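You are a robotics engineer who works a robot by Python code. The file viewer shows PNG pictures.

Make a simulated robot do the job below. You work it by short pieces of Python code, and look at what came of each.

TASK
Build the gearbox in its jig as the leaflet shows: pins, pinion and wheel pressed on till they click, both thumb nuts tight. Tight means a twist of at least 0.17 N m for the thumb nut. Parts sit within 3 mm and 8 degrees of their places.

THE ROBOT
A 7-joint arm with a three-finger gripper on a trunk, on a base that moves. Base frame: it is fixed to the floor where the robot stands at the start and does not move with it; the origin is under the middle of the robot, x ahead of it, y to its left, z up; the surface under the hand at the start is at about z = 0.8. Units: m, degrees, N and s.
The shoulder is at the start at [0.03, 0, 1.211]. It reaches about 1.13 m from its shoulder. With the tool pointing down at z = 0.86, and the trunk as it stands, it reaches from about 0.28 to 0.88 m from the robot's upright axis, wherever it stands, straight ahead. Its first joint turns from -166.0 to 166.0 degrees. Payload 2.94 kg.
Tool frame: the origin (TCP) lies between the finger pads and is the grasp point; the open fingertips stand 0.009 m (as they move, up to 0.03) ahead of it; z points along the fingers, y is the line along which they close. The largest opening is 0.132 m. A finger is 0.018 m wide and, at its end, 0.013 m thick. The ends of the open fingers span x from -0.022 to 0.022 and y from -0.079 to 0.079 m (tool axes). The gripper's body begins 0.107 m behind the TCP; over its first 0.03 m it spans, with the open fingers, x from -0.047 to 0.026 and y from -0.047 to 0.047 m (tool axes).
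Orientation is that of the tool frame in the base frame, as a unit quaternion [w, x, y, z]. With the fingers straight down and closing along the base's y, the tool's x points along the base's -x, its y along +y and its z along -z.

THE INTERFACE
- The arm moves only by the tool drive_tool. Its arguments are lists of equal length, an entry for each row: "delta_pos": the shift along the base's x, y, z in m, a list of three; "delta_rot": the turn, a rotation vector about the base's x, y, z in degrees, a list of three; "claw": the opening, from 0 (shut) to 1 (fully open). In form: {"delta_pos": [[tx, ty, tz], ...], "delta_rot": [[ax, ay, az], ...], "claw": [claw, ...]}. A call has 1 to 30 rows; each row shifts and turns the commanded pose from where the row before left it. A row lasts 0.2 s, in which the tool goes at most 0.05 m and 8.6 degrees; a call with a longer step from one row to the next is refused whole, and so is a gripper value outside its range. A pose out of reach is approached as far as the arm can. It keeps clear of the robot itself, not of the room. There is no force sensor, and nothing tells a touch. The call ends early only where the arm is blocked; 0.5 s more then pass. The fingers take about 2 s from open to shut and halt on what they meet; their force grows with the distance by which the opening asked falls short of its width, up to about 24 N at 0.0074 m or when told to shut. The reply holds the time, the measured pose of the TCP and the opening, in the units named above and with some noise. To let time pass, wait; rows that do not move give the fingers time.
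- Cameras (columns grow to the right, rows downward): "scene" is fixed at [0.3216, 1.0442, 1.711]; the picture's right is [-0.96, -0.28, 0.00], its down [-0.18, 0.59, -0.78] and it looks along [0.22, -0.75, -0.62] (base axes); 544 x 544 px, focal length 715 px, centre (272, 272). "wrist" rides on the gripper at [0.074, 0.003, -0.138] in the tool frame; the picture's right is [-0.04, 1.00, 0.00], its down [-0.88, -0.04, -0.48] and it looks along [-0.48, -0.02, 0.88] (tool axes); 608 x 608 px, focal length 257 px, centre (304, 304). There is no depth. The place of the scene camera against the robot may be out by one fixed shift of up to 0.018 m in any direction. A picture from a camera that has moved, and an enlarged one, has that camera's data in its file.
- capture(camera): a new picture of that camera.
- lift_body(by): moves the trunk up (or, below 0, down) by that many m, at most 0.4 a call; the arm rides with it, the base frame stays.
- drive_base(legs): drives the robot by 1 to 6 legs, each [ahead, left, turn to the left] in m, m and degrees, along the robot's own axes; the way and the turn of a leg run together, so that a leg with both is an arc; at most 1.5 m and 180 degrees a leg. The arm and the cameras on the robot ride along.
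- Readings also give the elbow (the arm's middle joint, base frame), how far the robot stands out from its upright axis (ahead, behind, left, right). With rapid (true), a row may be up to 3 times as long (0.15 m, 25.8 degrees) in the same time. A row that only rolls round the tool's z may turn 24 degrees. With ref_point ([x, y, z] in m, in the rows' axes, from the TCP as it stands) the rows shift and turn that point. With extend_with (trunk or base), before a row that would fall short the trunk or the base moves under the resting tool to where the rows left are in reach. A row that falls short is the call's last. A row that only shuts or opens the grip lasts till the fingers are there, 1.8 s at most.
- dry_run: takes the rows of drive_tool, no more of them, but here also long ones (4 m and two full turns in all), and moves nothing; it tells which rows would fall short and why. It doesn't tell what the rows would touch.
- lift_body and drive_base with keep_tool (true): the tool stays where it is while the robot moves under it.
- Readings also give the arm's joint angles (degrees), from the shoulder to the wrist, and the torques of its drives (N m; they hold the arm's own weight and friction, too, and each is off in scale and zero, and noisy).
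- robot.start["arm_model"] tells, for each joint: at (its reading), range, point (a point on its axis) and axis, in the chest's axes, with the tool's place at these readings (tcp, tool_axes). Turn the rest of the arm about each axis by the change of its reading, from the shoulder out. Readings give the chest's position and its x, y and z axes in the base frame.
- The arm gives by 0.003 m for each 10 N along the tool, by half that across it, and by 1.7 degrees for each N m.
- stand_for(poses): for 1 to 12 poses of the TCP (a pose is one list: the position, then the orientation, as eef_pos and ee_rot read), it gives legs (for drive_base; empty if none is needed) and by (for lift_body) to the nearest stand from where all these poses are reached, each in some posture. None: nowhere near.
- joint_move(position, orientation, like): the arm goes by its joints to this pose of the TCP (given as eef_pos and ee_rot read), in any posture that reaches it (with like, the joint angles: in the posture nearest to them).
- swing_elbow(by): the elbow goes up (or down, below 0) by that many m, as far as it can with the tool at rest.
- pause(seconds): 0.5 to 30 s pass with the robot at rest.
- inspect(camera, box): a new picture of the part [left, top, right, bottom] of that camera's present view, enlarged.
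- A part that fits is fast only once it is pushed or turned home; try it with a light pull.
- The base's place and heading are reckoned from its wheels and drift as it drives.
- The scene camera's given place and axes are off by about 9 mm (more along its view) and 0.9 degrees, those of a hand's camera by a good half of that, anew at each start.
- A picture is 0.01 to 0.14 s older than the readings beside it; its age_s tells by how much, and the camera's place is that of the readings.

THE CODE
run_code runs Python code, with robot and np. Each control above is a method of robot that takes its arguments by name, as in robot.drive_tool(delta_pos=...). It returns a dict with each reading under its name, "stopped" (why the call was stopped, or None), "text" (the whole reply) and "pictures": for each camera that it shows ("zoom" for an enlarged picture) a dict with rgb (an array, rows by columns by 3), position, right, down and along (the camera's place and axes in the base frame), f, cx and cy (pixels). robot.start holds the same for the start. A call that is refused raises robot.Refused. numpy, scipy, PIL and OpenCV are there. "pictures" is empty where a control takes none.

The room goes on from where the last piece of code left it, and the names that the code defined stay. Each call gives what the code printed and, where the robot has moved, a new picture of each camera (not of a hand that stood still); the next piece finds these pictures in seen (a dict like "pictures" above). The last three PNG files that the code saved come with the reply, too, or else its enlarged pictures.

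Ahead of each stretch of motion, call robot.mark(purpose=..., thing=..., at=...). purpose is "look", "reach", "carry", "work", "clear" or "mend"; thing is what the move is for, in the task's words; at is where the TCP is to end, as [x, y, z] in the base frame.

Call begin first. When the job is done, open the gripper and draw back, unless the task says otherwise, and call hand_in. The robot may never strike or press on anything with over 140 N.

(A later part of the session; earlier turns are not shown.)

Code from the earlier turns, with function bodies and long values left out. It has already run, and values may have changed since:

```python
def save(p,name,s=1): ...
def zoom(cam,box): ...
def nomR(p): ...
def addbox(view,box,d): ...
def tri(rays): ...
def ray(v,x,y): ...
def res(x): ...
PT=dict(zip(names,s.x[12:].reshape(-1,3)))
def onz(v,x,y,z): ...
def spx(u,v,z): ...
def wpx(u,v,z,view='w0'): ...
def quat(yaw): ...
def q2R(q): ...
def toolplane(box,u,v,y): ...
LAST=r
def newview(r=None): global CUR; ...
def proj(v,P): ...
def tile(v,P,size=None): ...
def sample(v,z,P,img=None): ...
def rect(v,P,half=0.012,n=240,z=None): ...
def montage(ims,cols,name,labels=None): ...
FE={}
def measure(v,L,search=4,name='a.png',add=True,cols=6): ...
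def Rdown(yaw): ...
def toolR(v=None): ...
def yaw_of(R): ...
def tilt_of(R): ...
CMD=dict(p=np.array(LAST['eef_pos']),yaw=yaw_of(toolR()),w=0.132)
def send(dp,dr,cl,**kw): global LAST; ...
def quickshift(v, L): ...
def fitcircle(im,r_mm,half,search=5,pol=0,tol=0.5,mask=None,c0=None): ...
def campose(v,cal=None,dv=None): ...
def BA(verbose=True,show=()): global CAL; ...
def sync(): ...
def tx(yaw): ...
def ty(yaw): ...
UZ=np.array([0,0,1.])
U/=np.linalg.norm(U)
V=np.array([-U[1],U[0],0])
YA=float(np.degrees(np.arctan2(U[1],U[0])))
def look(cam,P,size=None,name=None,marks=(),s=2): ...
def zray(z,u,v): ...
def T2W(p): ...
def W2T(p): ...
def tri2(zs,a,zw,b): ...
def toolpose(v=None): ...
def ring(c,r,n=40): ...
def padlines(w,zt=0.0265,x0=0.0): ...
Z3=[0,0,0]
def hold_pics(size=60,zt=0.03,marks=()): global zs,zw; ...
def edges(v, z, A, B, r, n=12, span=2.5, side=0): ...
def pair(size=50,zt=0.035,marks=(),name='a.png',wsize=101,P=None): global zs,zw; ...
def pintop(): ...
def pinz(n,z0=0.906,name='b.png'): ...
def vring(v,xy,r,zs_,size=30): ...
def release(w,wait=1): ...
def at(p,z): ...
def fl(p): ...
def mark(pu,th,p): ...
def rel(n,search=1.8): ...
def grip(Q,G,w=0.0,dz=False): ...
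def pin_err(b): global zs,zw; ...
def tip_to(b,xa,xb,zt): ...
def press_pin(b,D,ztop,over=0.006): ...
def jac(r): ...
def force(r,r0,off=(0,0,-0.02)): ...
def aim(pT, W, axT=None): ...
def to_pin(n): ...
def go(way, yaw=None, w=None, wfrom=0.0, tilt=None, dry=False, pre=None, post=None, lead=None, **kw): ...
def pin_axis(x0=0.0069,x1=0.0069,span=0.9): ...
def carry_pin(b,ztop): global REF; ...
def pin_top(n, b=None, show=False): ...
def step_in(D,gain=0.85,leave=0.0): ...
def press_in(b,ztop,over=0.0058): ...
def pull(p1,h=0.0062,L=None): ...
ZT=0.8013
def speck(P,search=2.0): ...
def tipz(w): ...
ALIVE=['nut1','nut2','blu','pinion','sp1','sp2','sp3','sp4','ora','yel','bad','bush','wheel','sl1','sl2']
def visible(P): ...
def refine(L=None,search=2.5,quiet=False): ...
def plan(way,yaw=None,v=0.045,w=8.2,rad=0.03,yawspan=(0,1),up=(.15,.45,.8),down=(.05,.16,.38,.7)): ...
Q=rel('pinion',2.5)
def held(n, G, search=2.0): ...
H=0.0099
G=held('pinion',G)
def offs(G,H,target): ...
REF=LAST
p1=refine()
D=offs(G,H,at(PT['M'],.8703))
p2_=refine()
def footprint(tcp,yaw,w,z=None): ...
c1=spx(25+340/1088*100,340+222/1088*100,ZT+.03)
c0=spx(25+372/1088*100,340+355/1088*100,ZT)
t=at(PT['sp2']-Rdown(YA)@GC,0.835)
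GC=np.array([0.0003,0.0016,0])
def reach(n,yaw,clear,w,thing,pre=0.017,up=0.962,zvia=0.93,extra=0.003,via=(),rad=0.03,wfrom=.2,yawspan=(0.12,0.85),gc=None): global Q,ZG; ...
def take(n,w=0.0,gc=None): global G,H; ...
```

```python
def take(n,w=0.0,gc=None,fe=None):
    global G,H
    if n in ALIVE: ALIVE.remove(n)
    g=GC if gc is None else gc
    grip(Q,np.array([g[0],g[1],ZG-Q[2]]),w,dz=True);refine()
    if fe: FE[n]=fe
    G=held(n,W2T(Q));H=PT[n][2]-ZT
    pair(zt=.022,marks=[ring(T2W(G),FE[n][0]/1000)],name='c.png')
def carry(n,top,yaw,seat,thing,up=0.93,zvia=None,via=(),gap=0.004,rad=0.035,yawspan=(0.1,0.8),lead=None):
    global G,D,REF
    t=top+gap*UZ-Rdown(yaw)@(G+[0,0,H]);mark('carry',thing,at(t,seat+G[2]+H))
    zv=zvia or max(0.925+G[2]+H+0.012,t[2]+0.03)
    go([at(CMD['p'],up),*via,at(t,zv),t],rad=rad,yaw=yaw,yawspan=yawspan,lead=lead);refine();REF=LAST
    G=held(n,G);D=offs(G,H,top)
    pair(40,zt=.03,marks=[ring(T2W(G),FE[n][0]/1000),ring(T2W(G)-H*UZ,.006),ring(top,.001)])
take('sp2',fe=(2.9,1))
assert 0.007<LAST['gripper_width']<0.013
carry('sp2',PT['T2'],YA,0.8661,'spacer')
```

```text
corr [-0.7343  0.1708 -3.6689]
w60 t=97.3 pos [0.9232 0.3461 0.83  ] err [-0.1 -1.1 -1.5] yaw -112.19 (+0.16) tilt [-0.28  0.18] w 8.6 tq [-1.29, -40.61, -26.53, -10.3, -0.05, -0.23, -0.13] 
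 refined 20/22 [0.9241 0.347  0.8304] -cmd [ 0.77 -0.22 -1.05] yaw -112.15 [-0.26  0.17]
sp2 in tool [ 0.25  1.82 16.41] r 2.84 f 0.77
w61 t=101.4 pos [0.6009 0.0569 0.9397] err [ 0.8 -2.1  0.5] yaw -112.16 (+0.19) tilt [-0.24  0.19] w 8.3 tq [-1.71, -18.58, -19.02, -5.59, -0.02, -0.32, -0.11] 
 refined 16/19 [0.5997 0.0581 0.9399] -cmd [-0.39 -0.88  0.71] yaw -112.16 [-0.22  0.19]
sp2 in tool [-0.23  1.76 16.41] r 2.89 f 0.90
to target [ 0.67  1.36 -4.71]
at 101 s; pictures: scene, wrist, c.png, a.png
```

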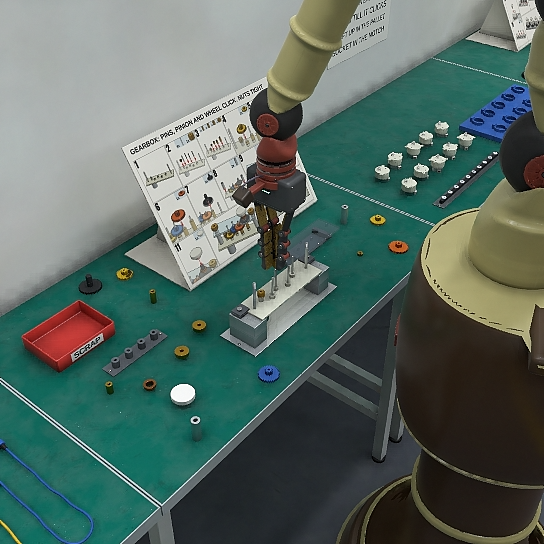

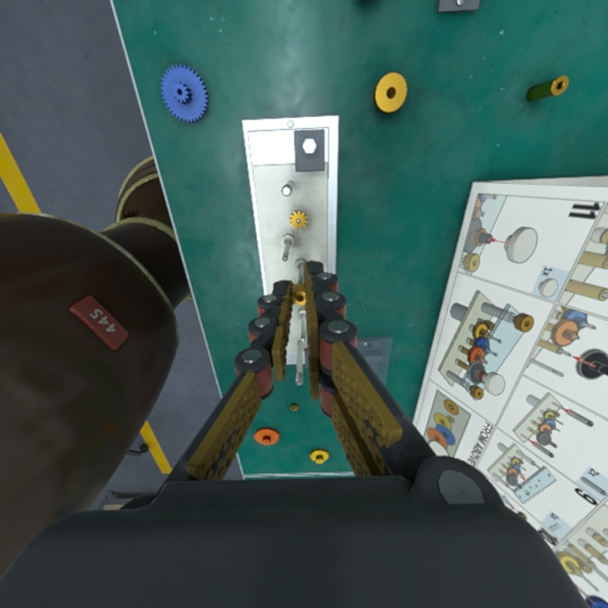

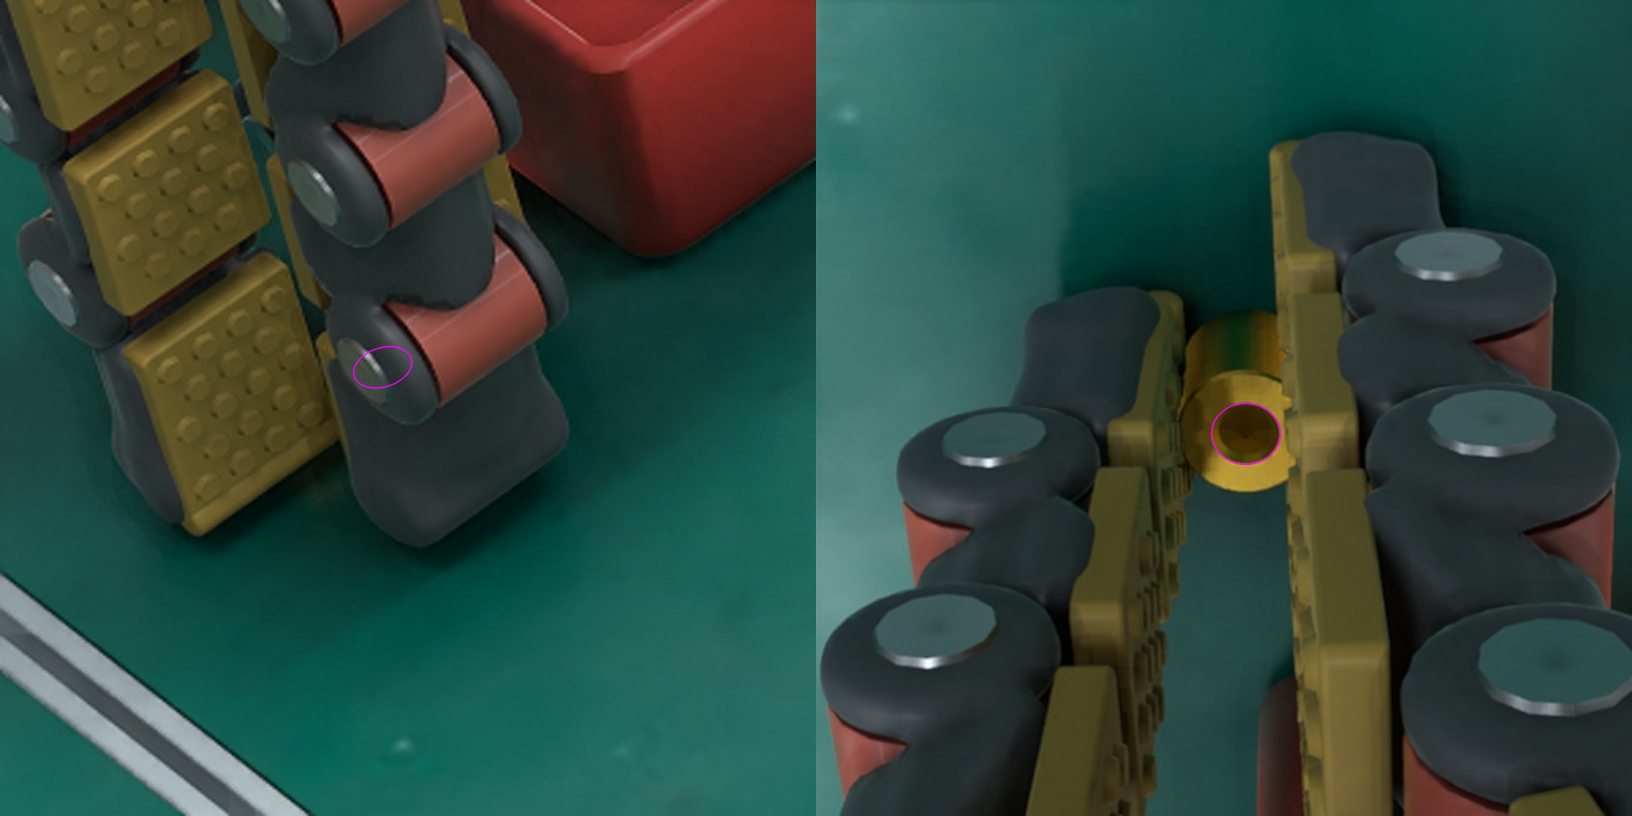

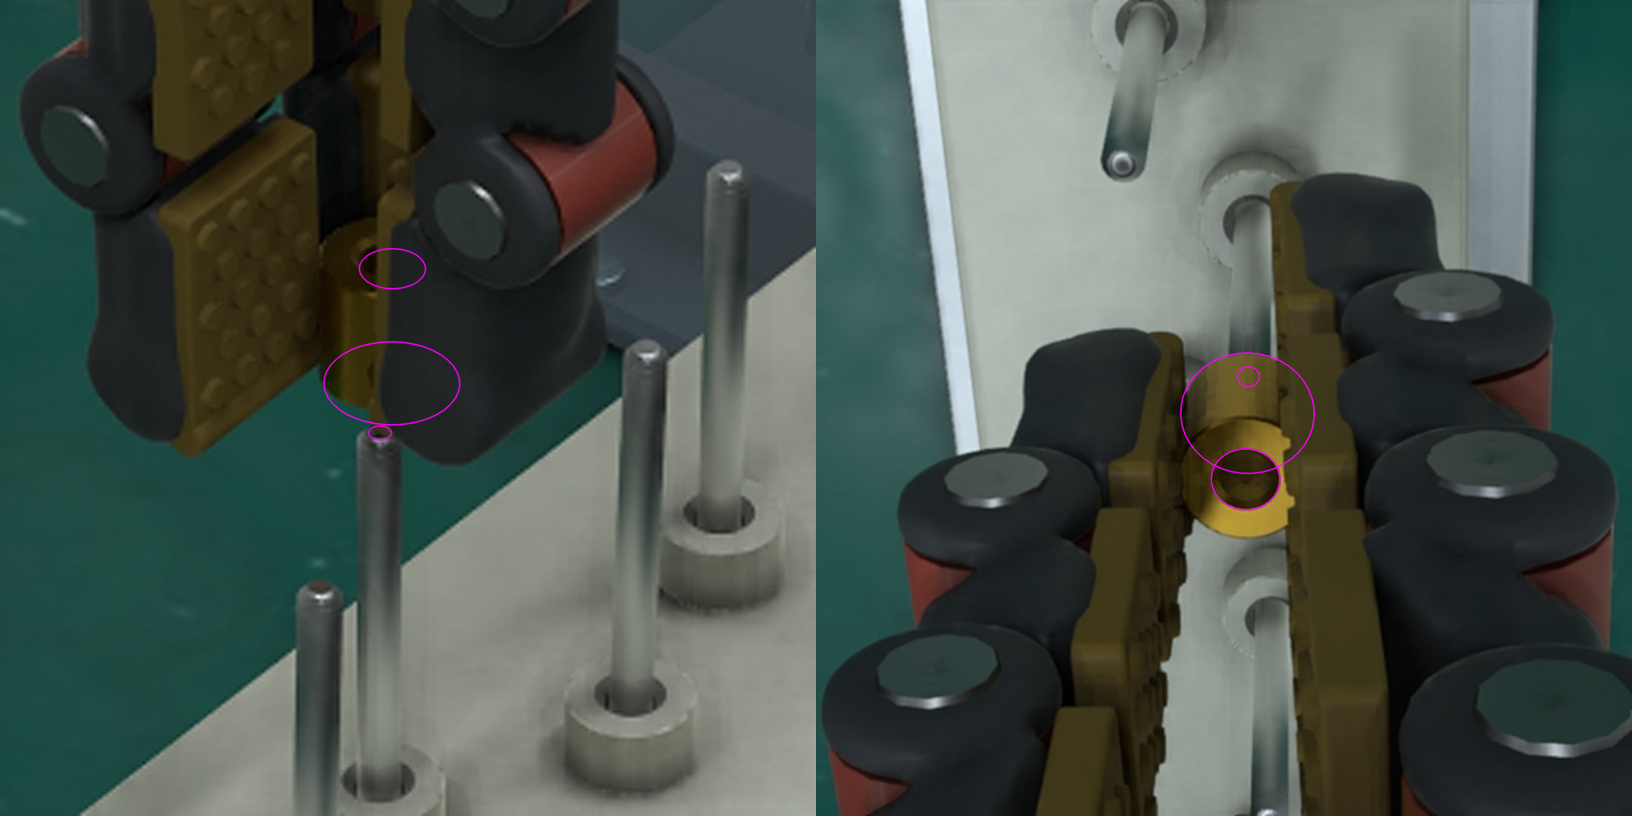

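```python
def held(n,G,search=2.0,fixx=0.0003):
    P=T2W(G);r,pol=FE[n];h=(r+search+2)/1000;N=int(h*2e4)//2*2;im=rect(CUR,P,h,N);f=fitcircle(im,r,h,search,pol)
    g=W2T(P+[f['dx'],f['dy'],0]);s=''
    if fixx is not None:
        c=W2T(campose(CUR)[0]);g=c+(g-c)*(fixx-c[0])/(g[0]-c[0])
    print(n,'in tool',(g*1e3).round(2),'r %.2f f %.2f'%(f['r'],f['frac']));return g
G=held('sp2',G);D=offs(G,H,PT['T2'])
def thread(D,depth=0.006,gain=0.8):
    d=at(D,0)*gain;h=-D[2];rows=[d*.65-.25*h*UZ,d*.35-.45*h*UZ];rem=.3*h+depth;n=int(np.ceil(rem/.003));rows+=[-rem/n*UZ]*n
    send(rows,[Z3]*len(rows),[CMD['w']]*len(rows));refine();F=force(LAST,REF);print('F',F);return F
F=thread(D);G=held('sp2',G);D=offs(G,H,PT['T2']);pair(40,zt=.03)
```

```text
sp2 in tool [ 0.3   1.8  15.38] r 2.89 f 0.90
to target [ 0.44  0.88 -5.73]
w62 t=102.9 pos [0.5994 0.0578 0.9278] err [-1.1 -1.9  0.3] yaw -112.09 (+0.27) tilt [-0.18  0.12] w 8.3 tq [-1.94, -18.83, -19.43, -5.37, -0.08, -0.3, -0.07] 
 refined 15/19 [0.5995 0.0587 0.9278] -cmd [-0.97 -0.94  0.32] yaw -112.16 [-0.19  0.19]
F [ 0.2 -0.1 -0.7]
sp2 in tool [ 0.3   1.8  15.38] r 2.87 f 0.91
to target [0.66 0.23 6.39]
at 103 s; pictures: scene, wrist, a.png
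```

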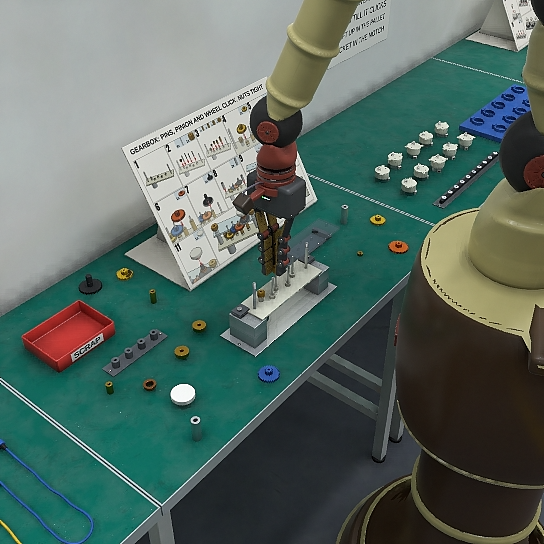

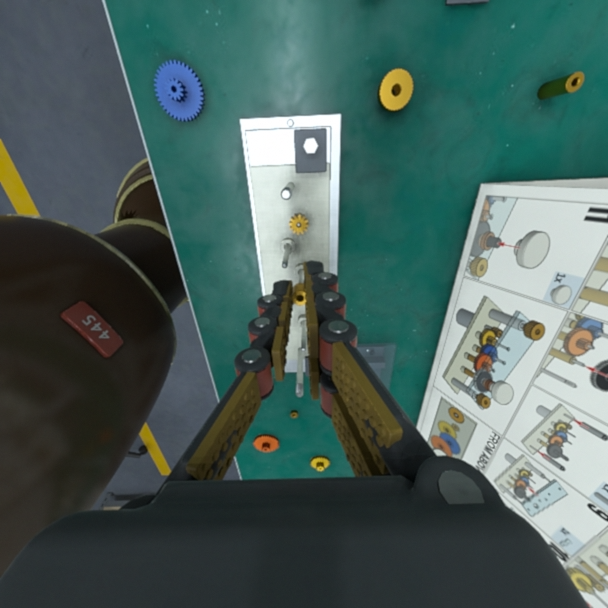

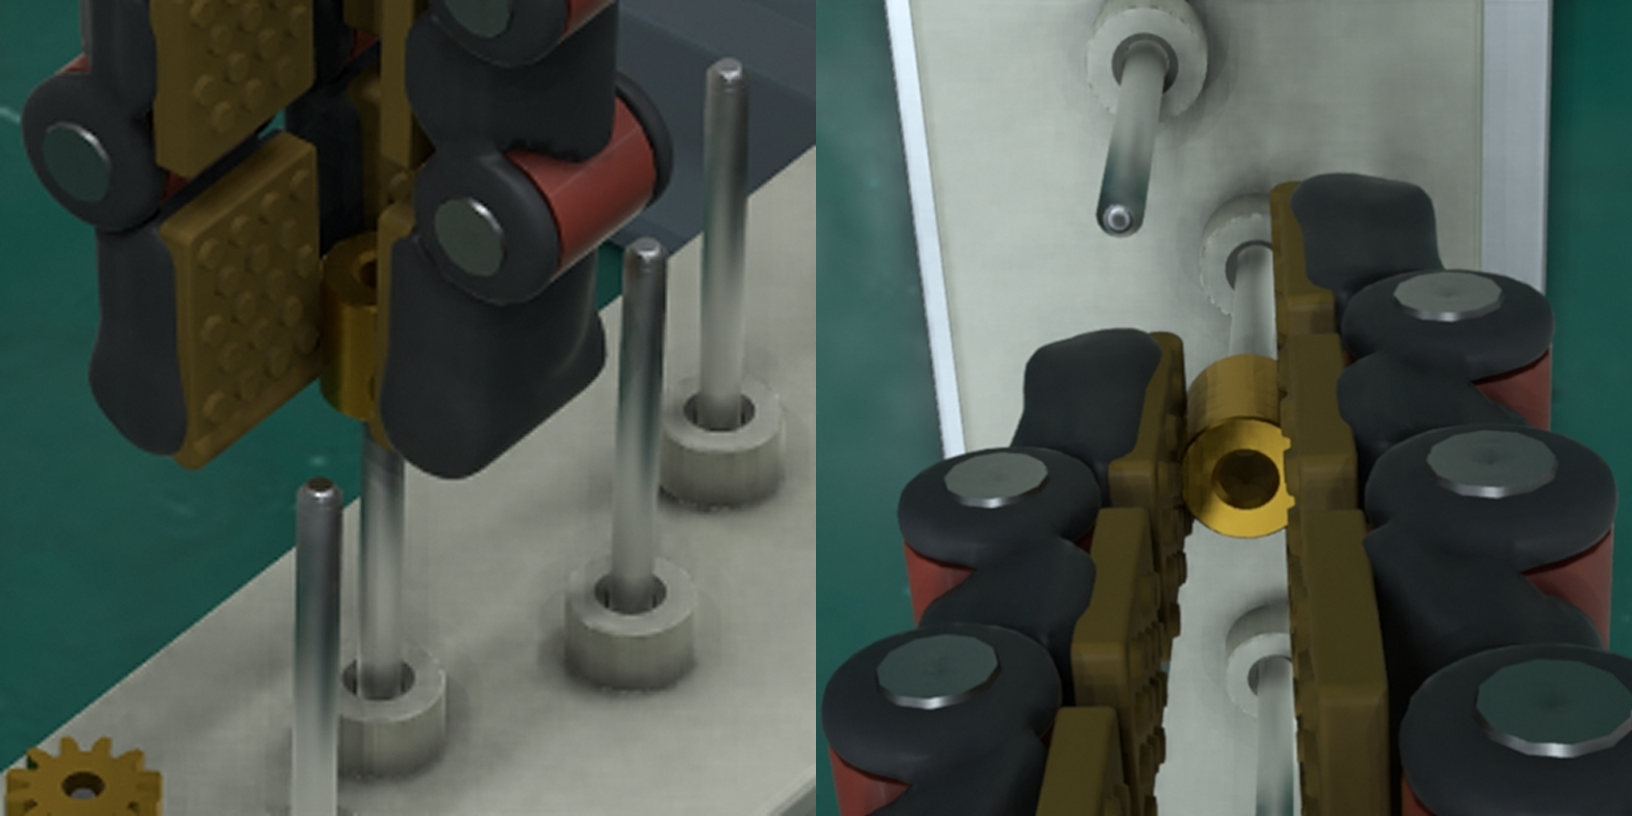

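```python
def lower(base,gap=0.0006,gain=0.7):
    D=base+gap*UZ-(T2W(G)-H*UZ);d=at(D,0)*gain;h=-D[2]
    n=max(3,int(np.ceil(h/.0075))+1);wts=np.ones(n);wts[0]=.6;wts[-1]=.3;wts[-2]=.7;wts/=wts.sum();lat=np.zeros(n);lat[:2]=.5
    send([d*a-h*b*UZ for a,b in zip(lat,wts)],[Z3]*n,[CMD['w']]*n);refine();F=force(LAST,REF);print('F',F);offs(G,H,base);return F
F=lower(PT['B2']);G=held('sp2',G);pair(40,zt=.025)
c=spx(192,290,ZT);print('leaflet corner',c,(c-PT['sp4'])@U,c@V,PT['sp4']@V,(c-PT['blk'])@U)
```

```text
w63 t=104.4 pos [0.6008 0.0582 0.8961] err [-0.1 -1.6  1.7] yaw -112.10 (+0.25) tilt [-0.12 -0.14] w 8.3 tq [-1.86, -20.04, -19.03, -4.32, -0.07, -0.38, -0.12] 
 refined 13/16 [0.5997 0.0587 0.8949] -cmd [-1.22 -1.01  0.54] yaw -112.16 [-0.13 -0.18]
F [ 0.7 -0.1 -1. ]
to target [ 0.35  0.09 -0.83]
sp2 in tool [ 0.3   1.81 15.36] r 2.90 f 0.76
leaflet corner [0.7785 0.0401 0.8013] 0.07248842253781265 0.7047676361337999 0.7366853217795214 0.11996788342920951
at 104 s; pictures: scene, wrist, a.png
```

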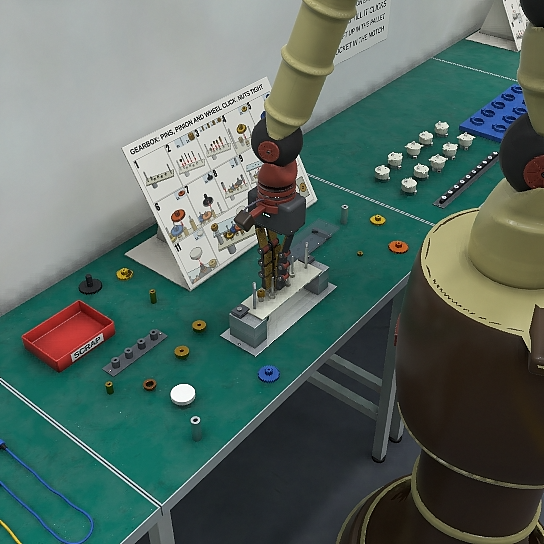

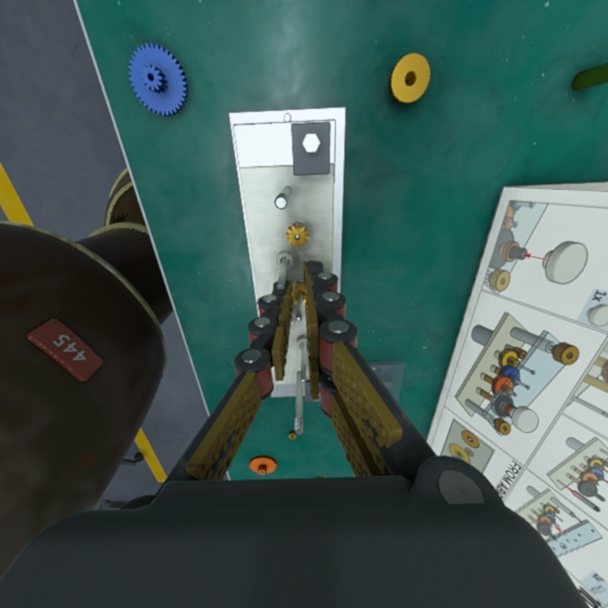

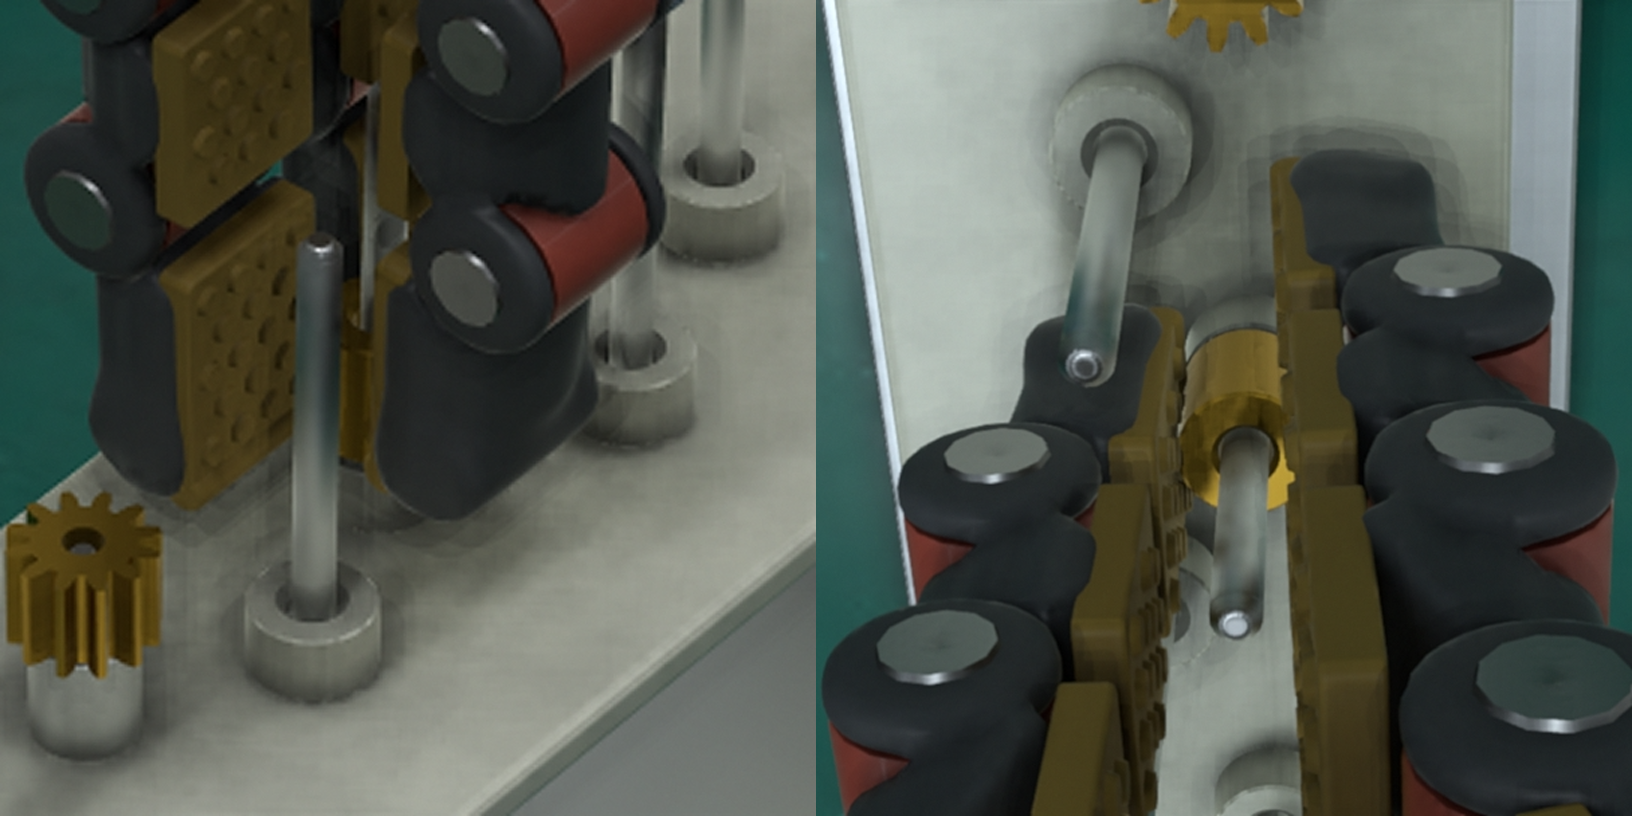

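```python
CMD['p']=CMD['p']+[-0.0005,-0.0004,0.0003]
reach('sp4',YA,0.013,0.024,'spacer',zvia=0.94,extra=0.002)
```

```text
w64 t=108.7 pos [0.8343 0.0944 0.8435] err [ 0.3 -0.9  0.4] yaw -112.11 (+0.24) tilt [-0.4   0.12] w 24.0 tq [-0.64, -33.7, -23.89, -7.79, 0.05, -0.34, -0.17] 
 refined 14/18 [0.8334 0.0947 0.843 ] -cmd [-0.64 -0.63 -0.15] yaw -112.15 [-0.4   0.13]
sp4 in tool [ 1.11  1.82 15.05]
at 109 s; pictures: scene, wrist, a.png
```

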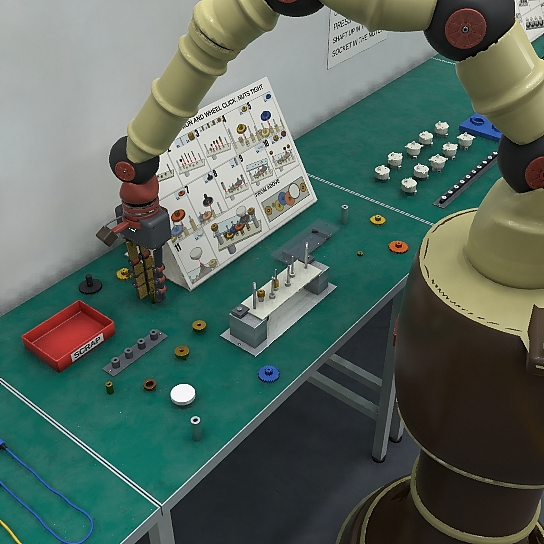

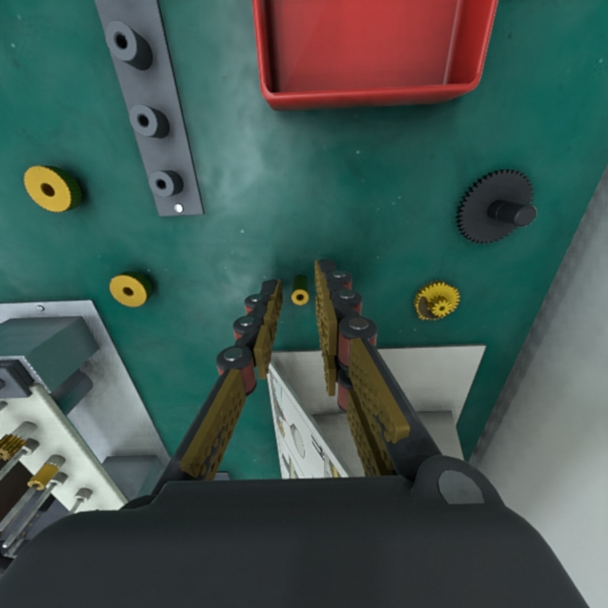

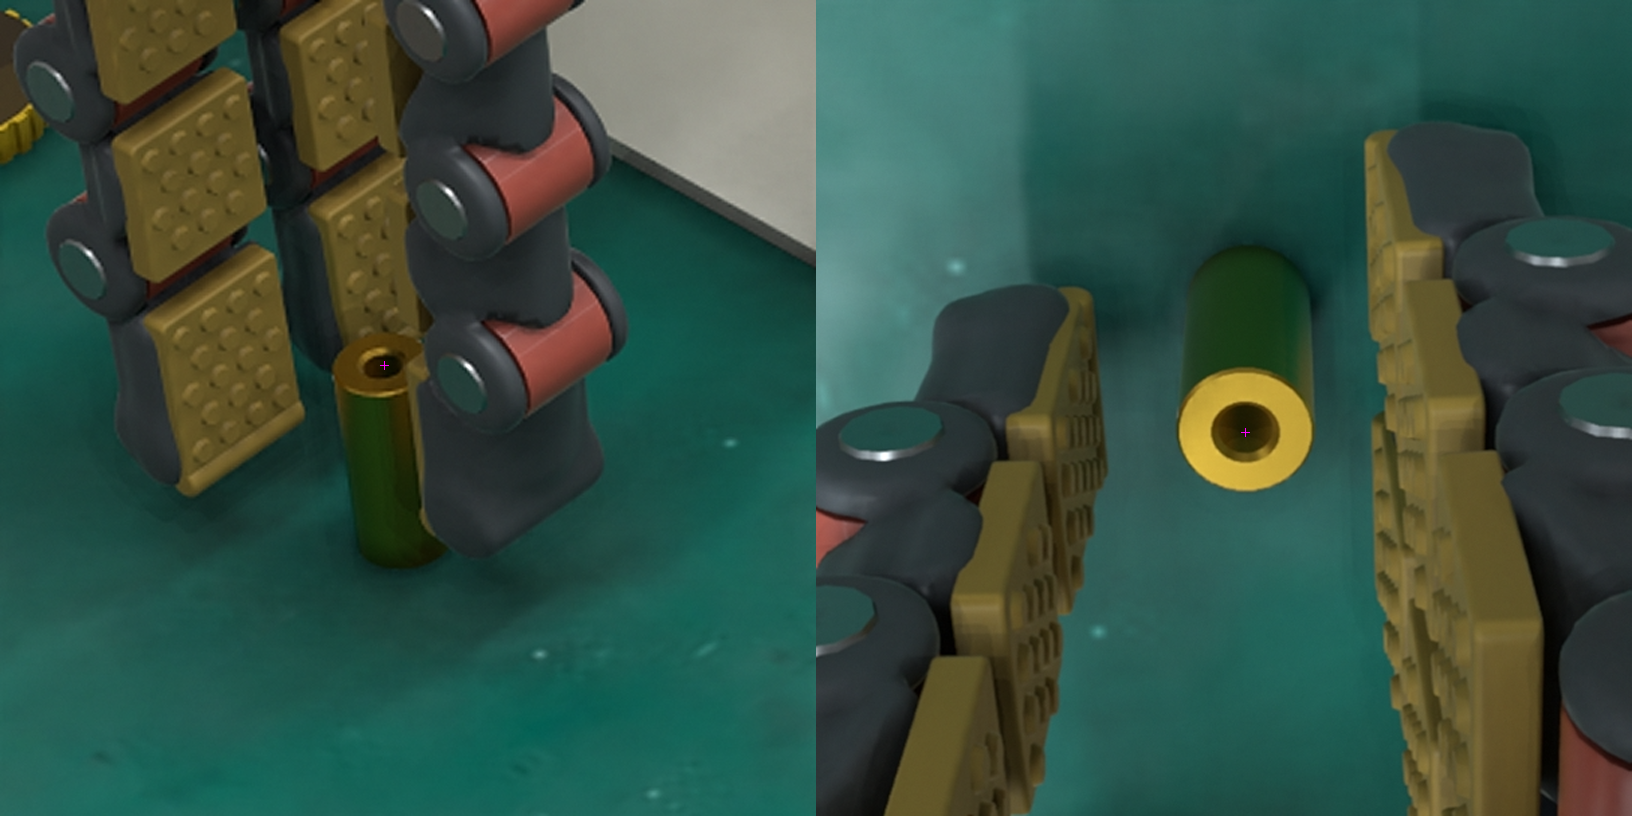

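```python
print(CUR,LAST['time_s'],LAST['eef_pos'],LAST['gripper_width'])
FE['blk']=(5.4,0)
print('blk',PT['blk'],rel('blk',2.0))
look('wrist',PT['blk']+0.03*V-0.02*UZ,200,'b.png',[ring(PT['blk'],.006)]+[np.array([at(PT['blk']+(n_-PT['blk']@V)*V+s*U,ZT) for s in(-.05,.1)]) for n_ in(.93,.94)])
take('sp4',fe=(2.9,1))
assert 0.007<LAST['gripper_width']<0.013
carry('sp4',PT['T4'],YA,0.8661,'spacer',up=0.96)
```

```text
w64 108.7 [0.8343, 0.0944, 0.8435] 0.024
blk [0.9734 0.0897 0.8314] [0.9735 0.09   0.8314]
corr [ 0.5013  0.658  -1.8499]
w65 t=110.0 pos [0.8344 0.0953 0.841 ] err [-0.1 -0.7 -0.3] yaw -112.27 (+0.08) tilt [-0.17  0.11] w 8.7 tq [-1.28, -33.41, -24.06, -7.89, -0.03, -0.24, -0.14] 
 refined 14/16 [0.8337 0.0958 0.8413] -cmd [-0.84 -0.24  0.02] yaw -112.14 [-0.16 -0.  ]
sp4 in tool [ 0.3   1.69 14.21] r 2.86 f 0.80
w66 t=113.6 pos [0.5813 0.0128 0.9503] err [ 0.4  0.4 -0.6] yaw -112.18 (+0.18) tilt [-0.17  0.09] w 8.7 tq [-0.91, -17.03, -18.79, -6.14, 0.03, -0.33, -0.18] 
 refined 13/16 [0.5801 0.0124 0.9499] -cmd [-0.85 -0.01 -1.07] yaw -112.11 [-0.11 -0.04]
sp4 in tool [ 0.3   1.71 14.18] r 2.88 f 1.00
to target [ 0.82  0.04 -2.96]
at 114 s; pictures: scene, wrist, b.png, c.png, a.png
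```

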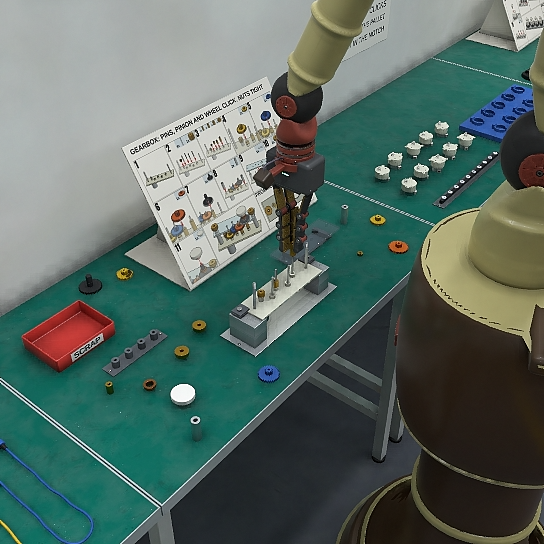

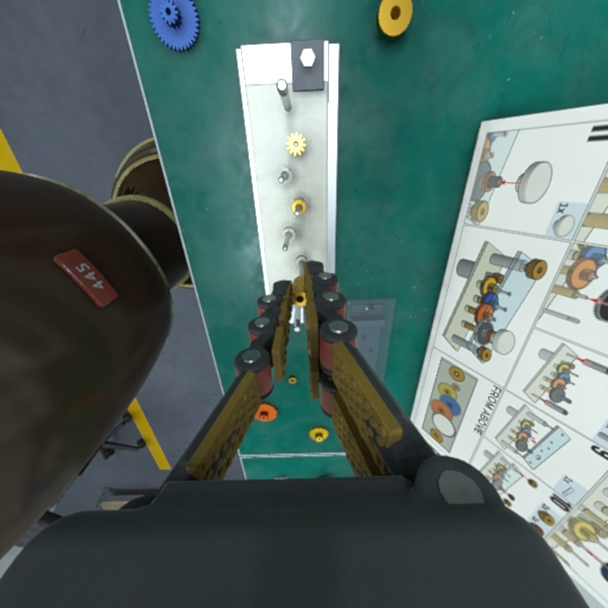

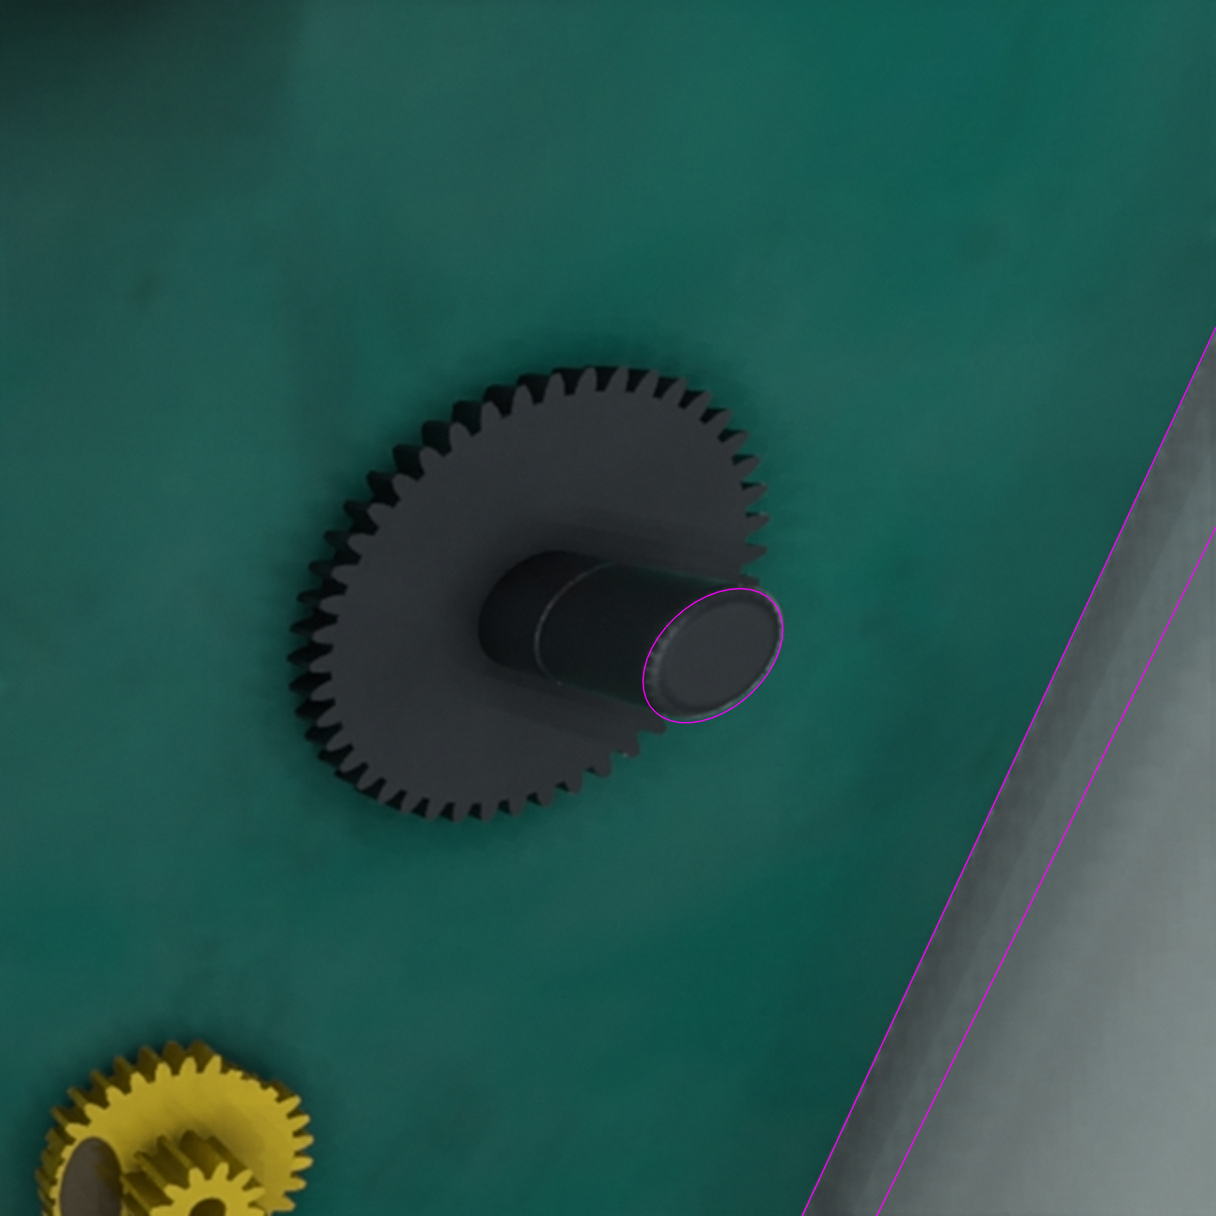

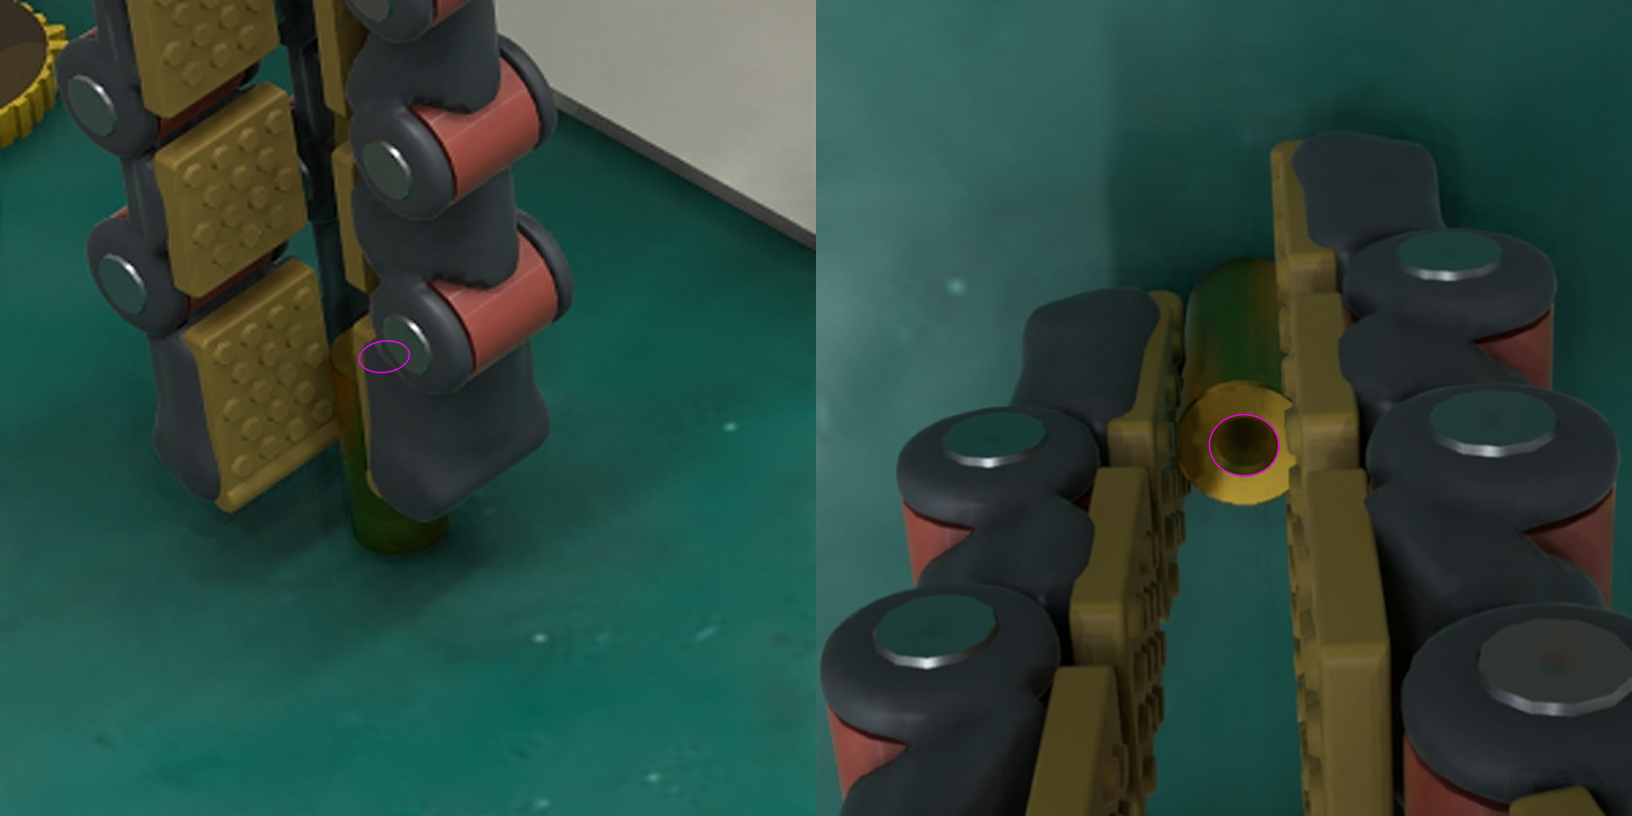

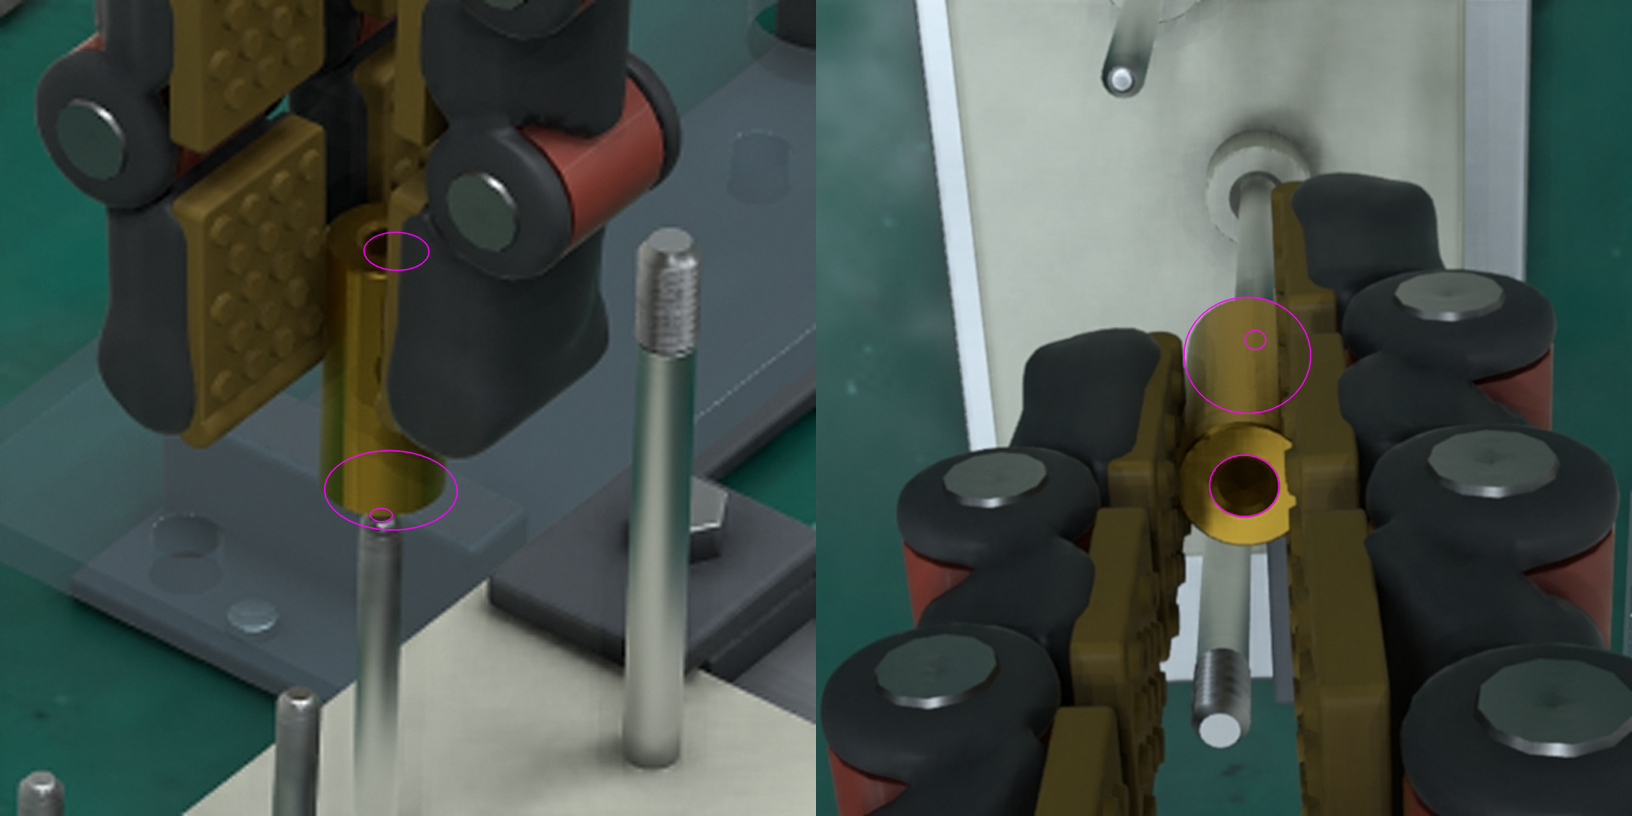

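```python
held.__defaults__=(2.0,0.0008)
GC=np.array([0.0007,0.0017,0])
G=held('sp4',G,fixx=0.0011);D=offs(G,H,PT['T4'])
F=thread(D);G2=held('sp4',G,fixx=0.0011)
if F[2]<3 and abs(G2[2]-G[2])<0.0006:
    F=lower(PT['B4']);G=held('sp4',G,fixx=0.0011)
pair(40,zt=.025)
```

```text
sp4 in tool [ 1.1   1.77 12.64] r 2.88 f 1.00
to target [ 0.47 -0.69 -4.5 ]
w67 t=115.1 pos [0.58   0.0109 0.9403] err [-1.3 -1.  -0.1] yaw -112.11 (+0.24) tilt [-0.06 -0.1 ] w 8.7 tq [-0.96, -17.77, -18.83, -5.78, 0.01, -0.27, -0.11] 
 refined 13/14 [0.5805 0.0112 0.9401] -cmd [-0.85 -0.69 -0.31] yaw -112.12 [-0.07 -0.01]
F [ 0.4 -0.1 -0.9]
sp4 in tool [ 1.1   1.77 12.63] r 2.85 f 1.00
w68 t=116.6 pos [0.5819 0.0122 0.9065] err [ 0.4 -0.   0.2] yaw -112.11 (+0.24) tilt [-0.17  0.05] w 8.7 tq [-0.85, -17.28, -18.05, -5.11, 0.0, -0.2, -0.17] 
 refined 12/13 [0.5805 0.0123 0.9063] -cmd [-0.92  0.06  0.04] yaw -112.13 [-0.12 -0.02]
F [0.8 0.1 0.5]
to target [ 0.13 -0.59 -0.95]
sp4 in tool [ 1.1   1.78 12.6 ] r 2.88 f 0.68
at 117 s; pictures: scene, wrist, a.png
```

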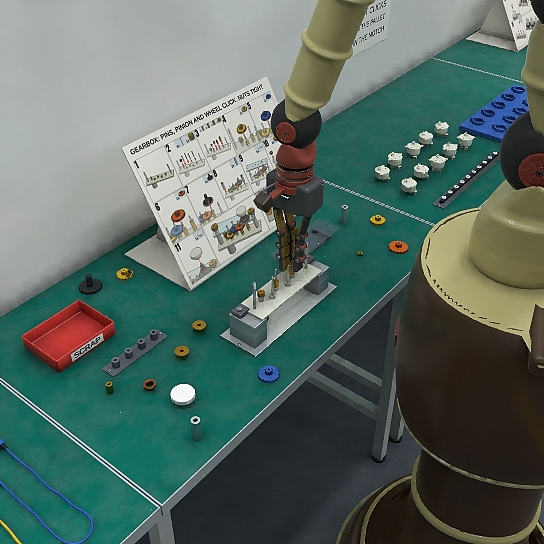

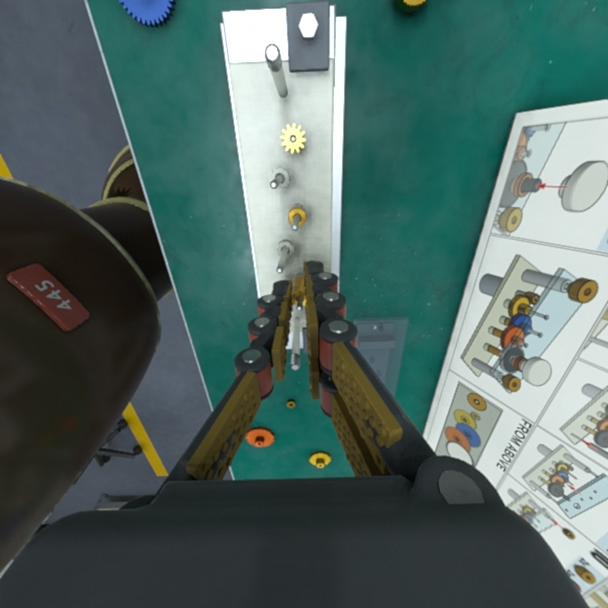

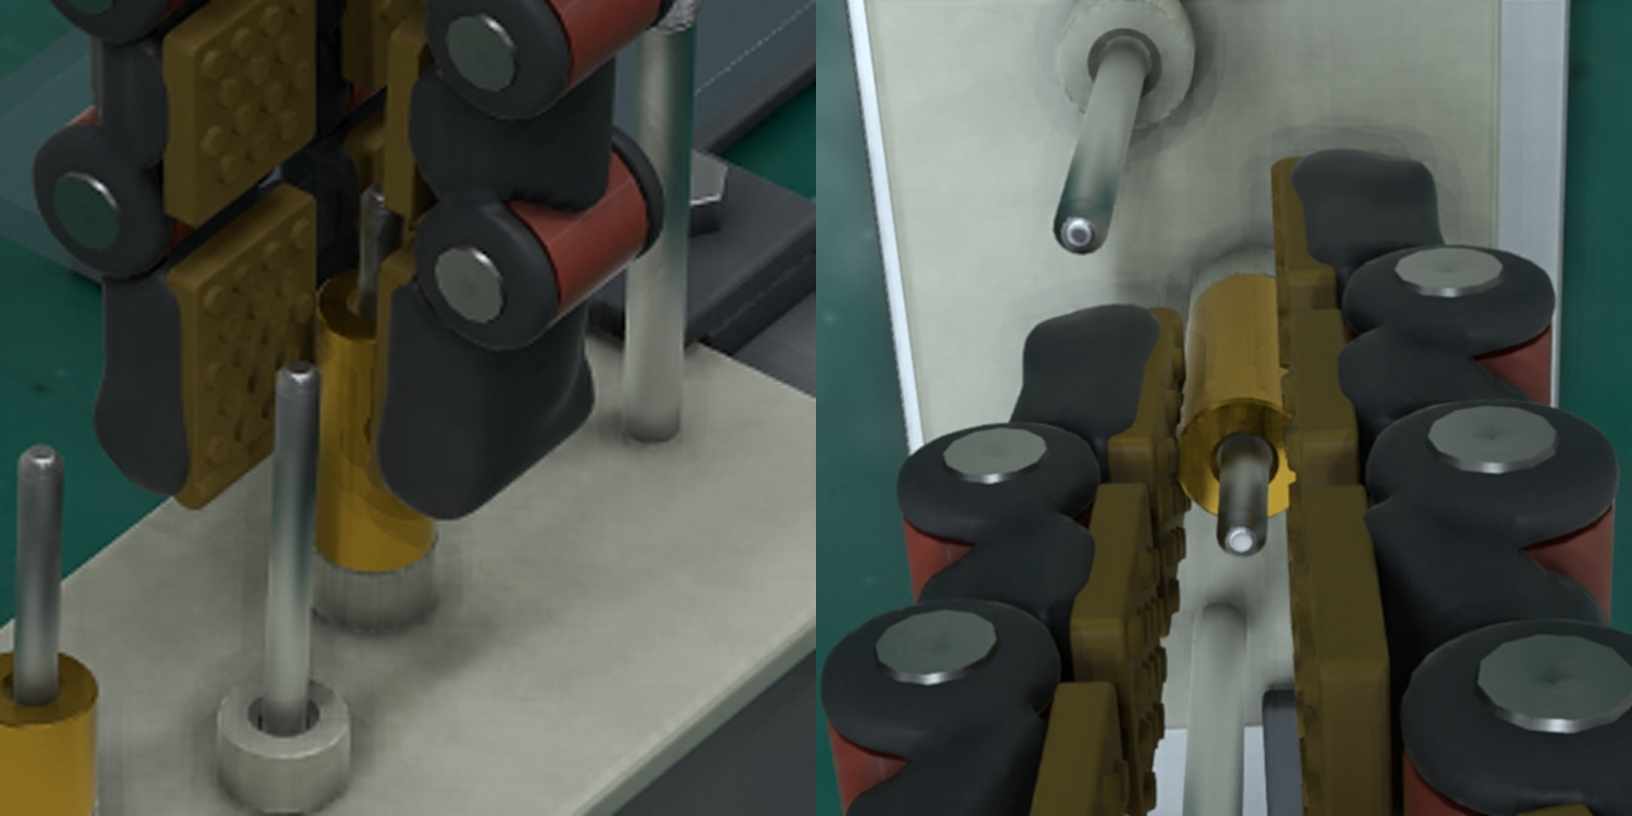

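```python
t=at(PT['sp3']-Rdown(-22)@GC,0.83)
z=look('scene',at(PT['sp3'],ZT+.01),130,'a.png',footprint(t,-22,0.024,ZT+.008),s=1.5)
z=look('scene',at(PT['B2'],0.88),110,'b.png',[],s=1.5)
print(CMD)
go([at(CMD['p'],0.962),at(t,0.93),t],pre=0.017,w=0.024,wfrom=.2,rad=.03,yaw=-22,yawspan=(0.12,0.85),dry=True)
```

```text
{'p': array([0.5815, 0.0122, 0.9063]), 'yaw': np.float64(-112.35105446490904), 'w': 0.0}
22 every row is in reach
at 117 s; pictures: scene, wrist, a.png, b.png
```

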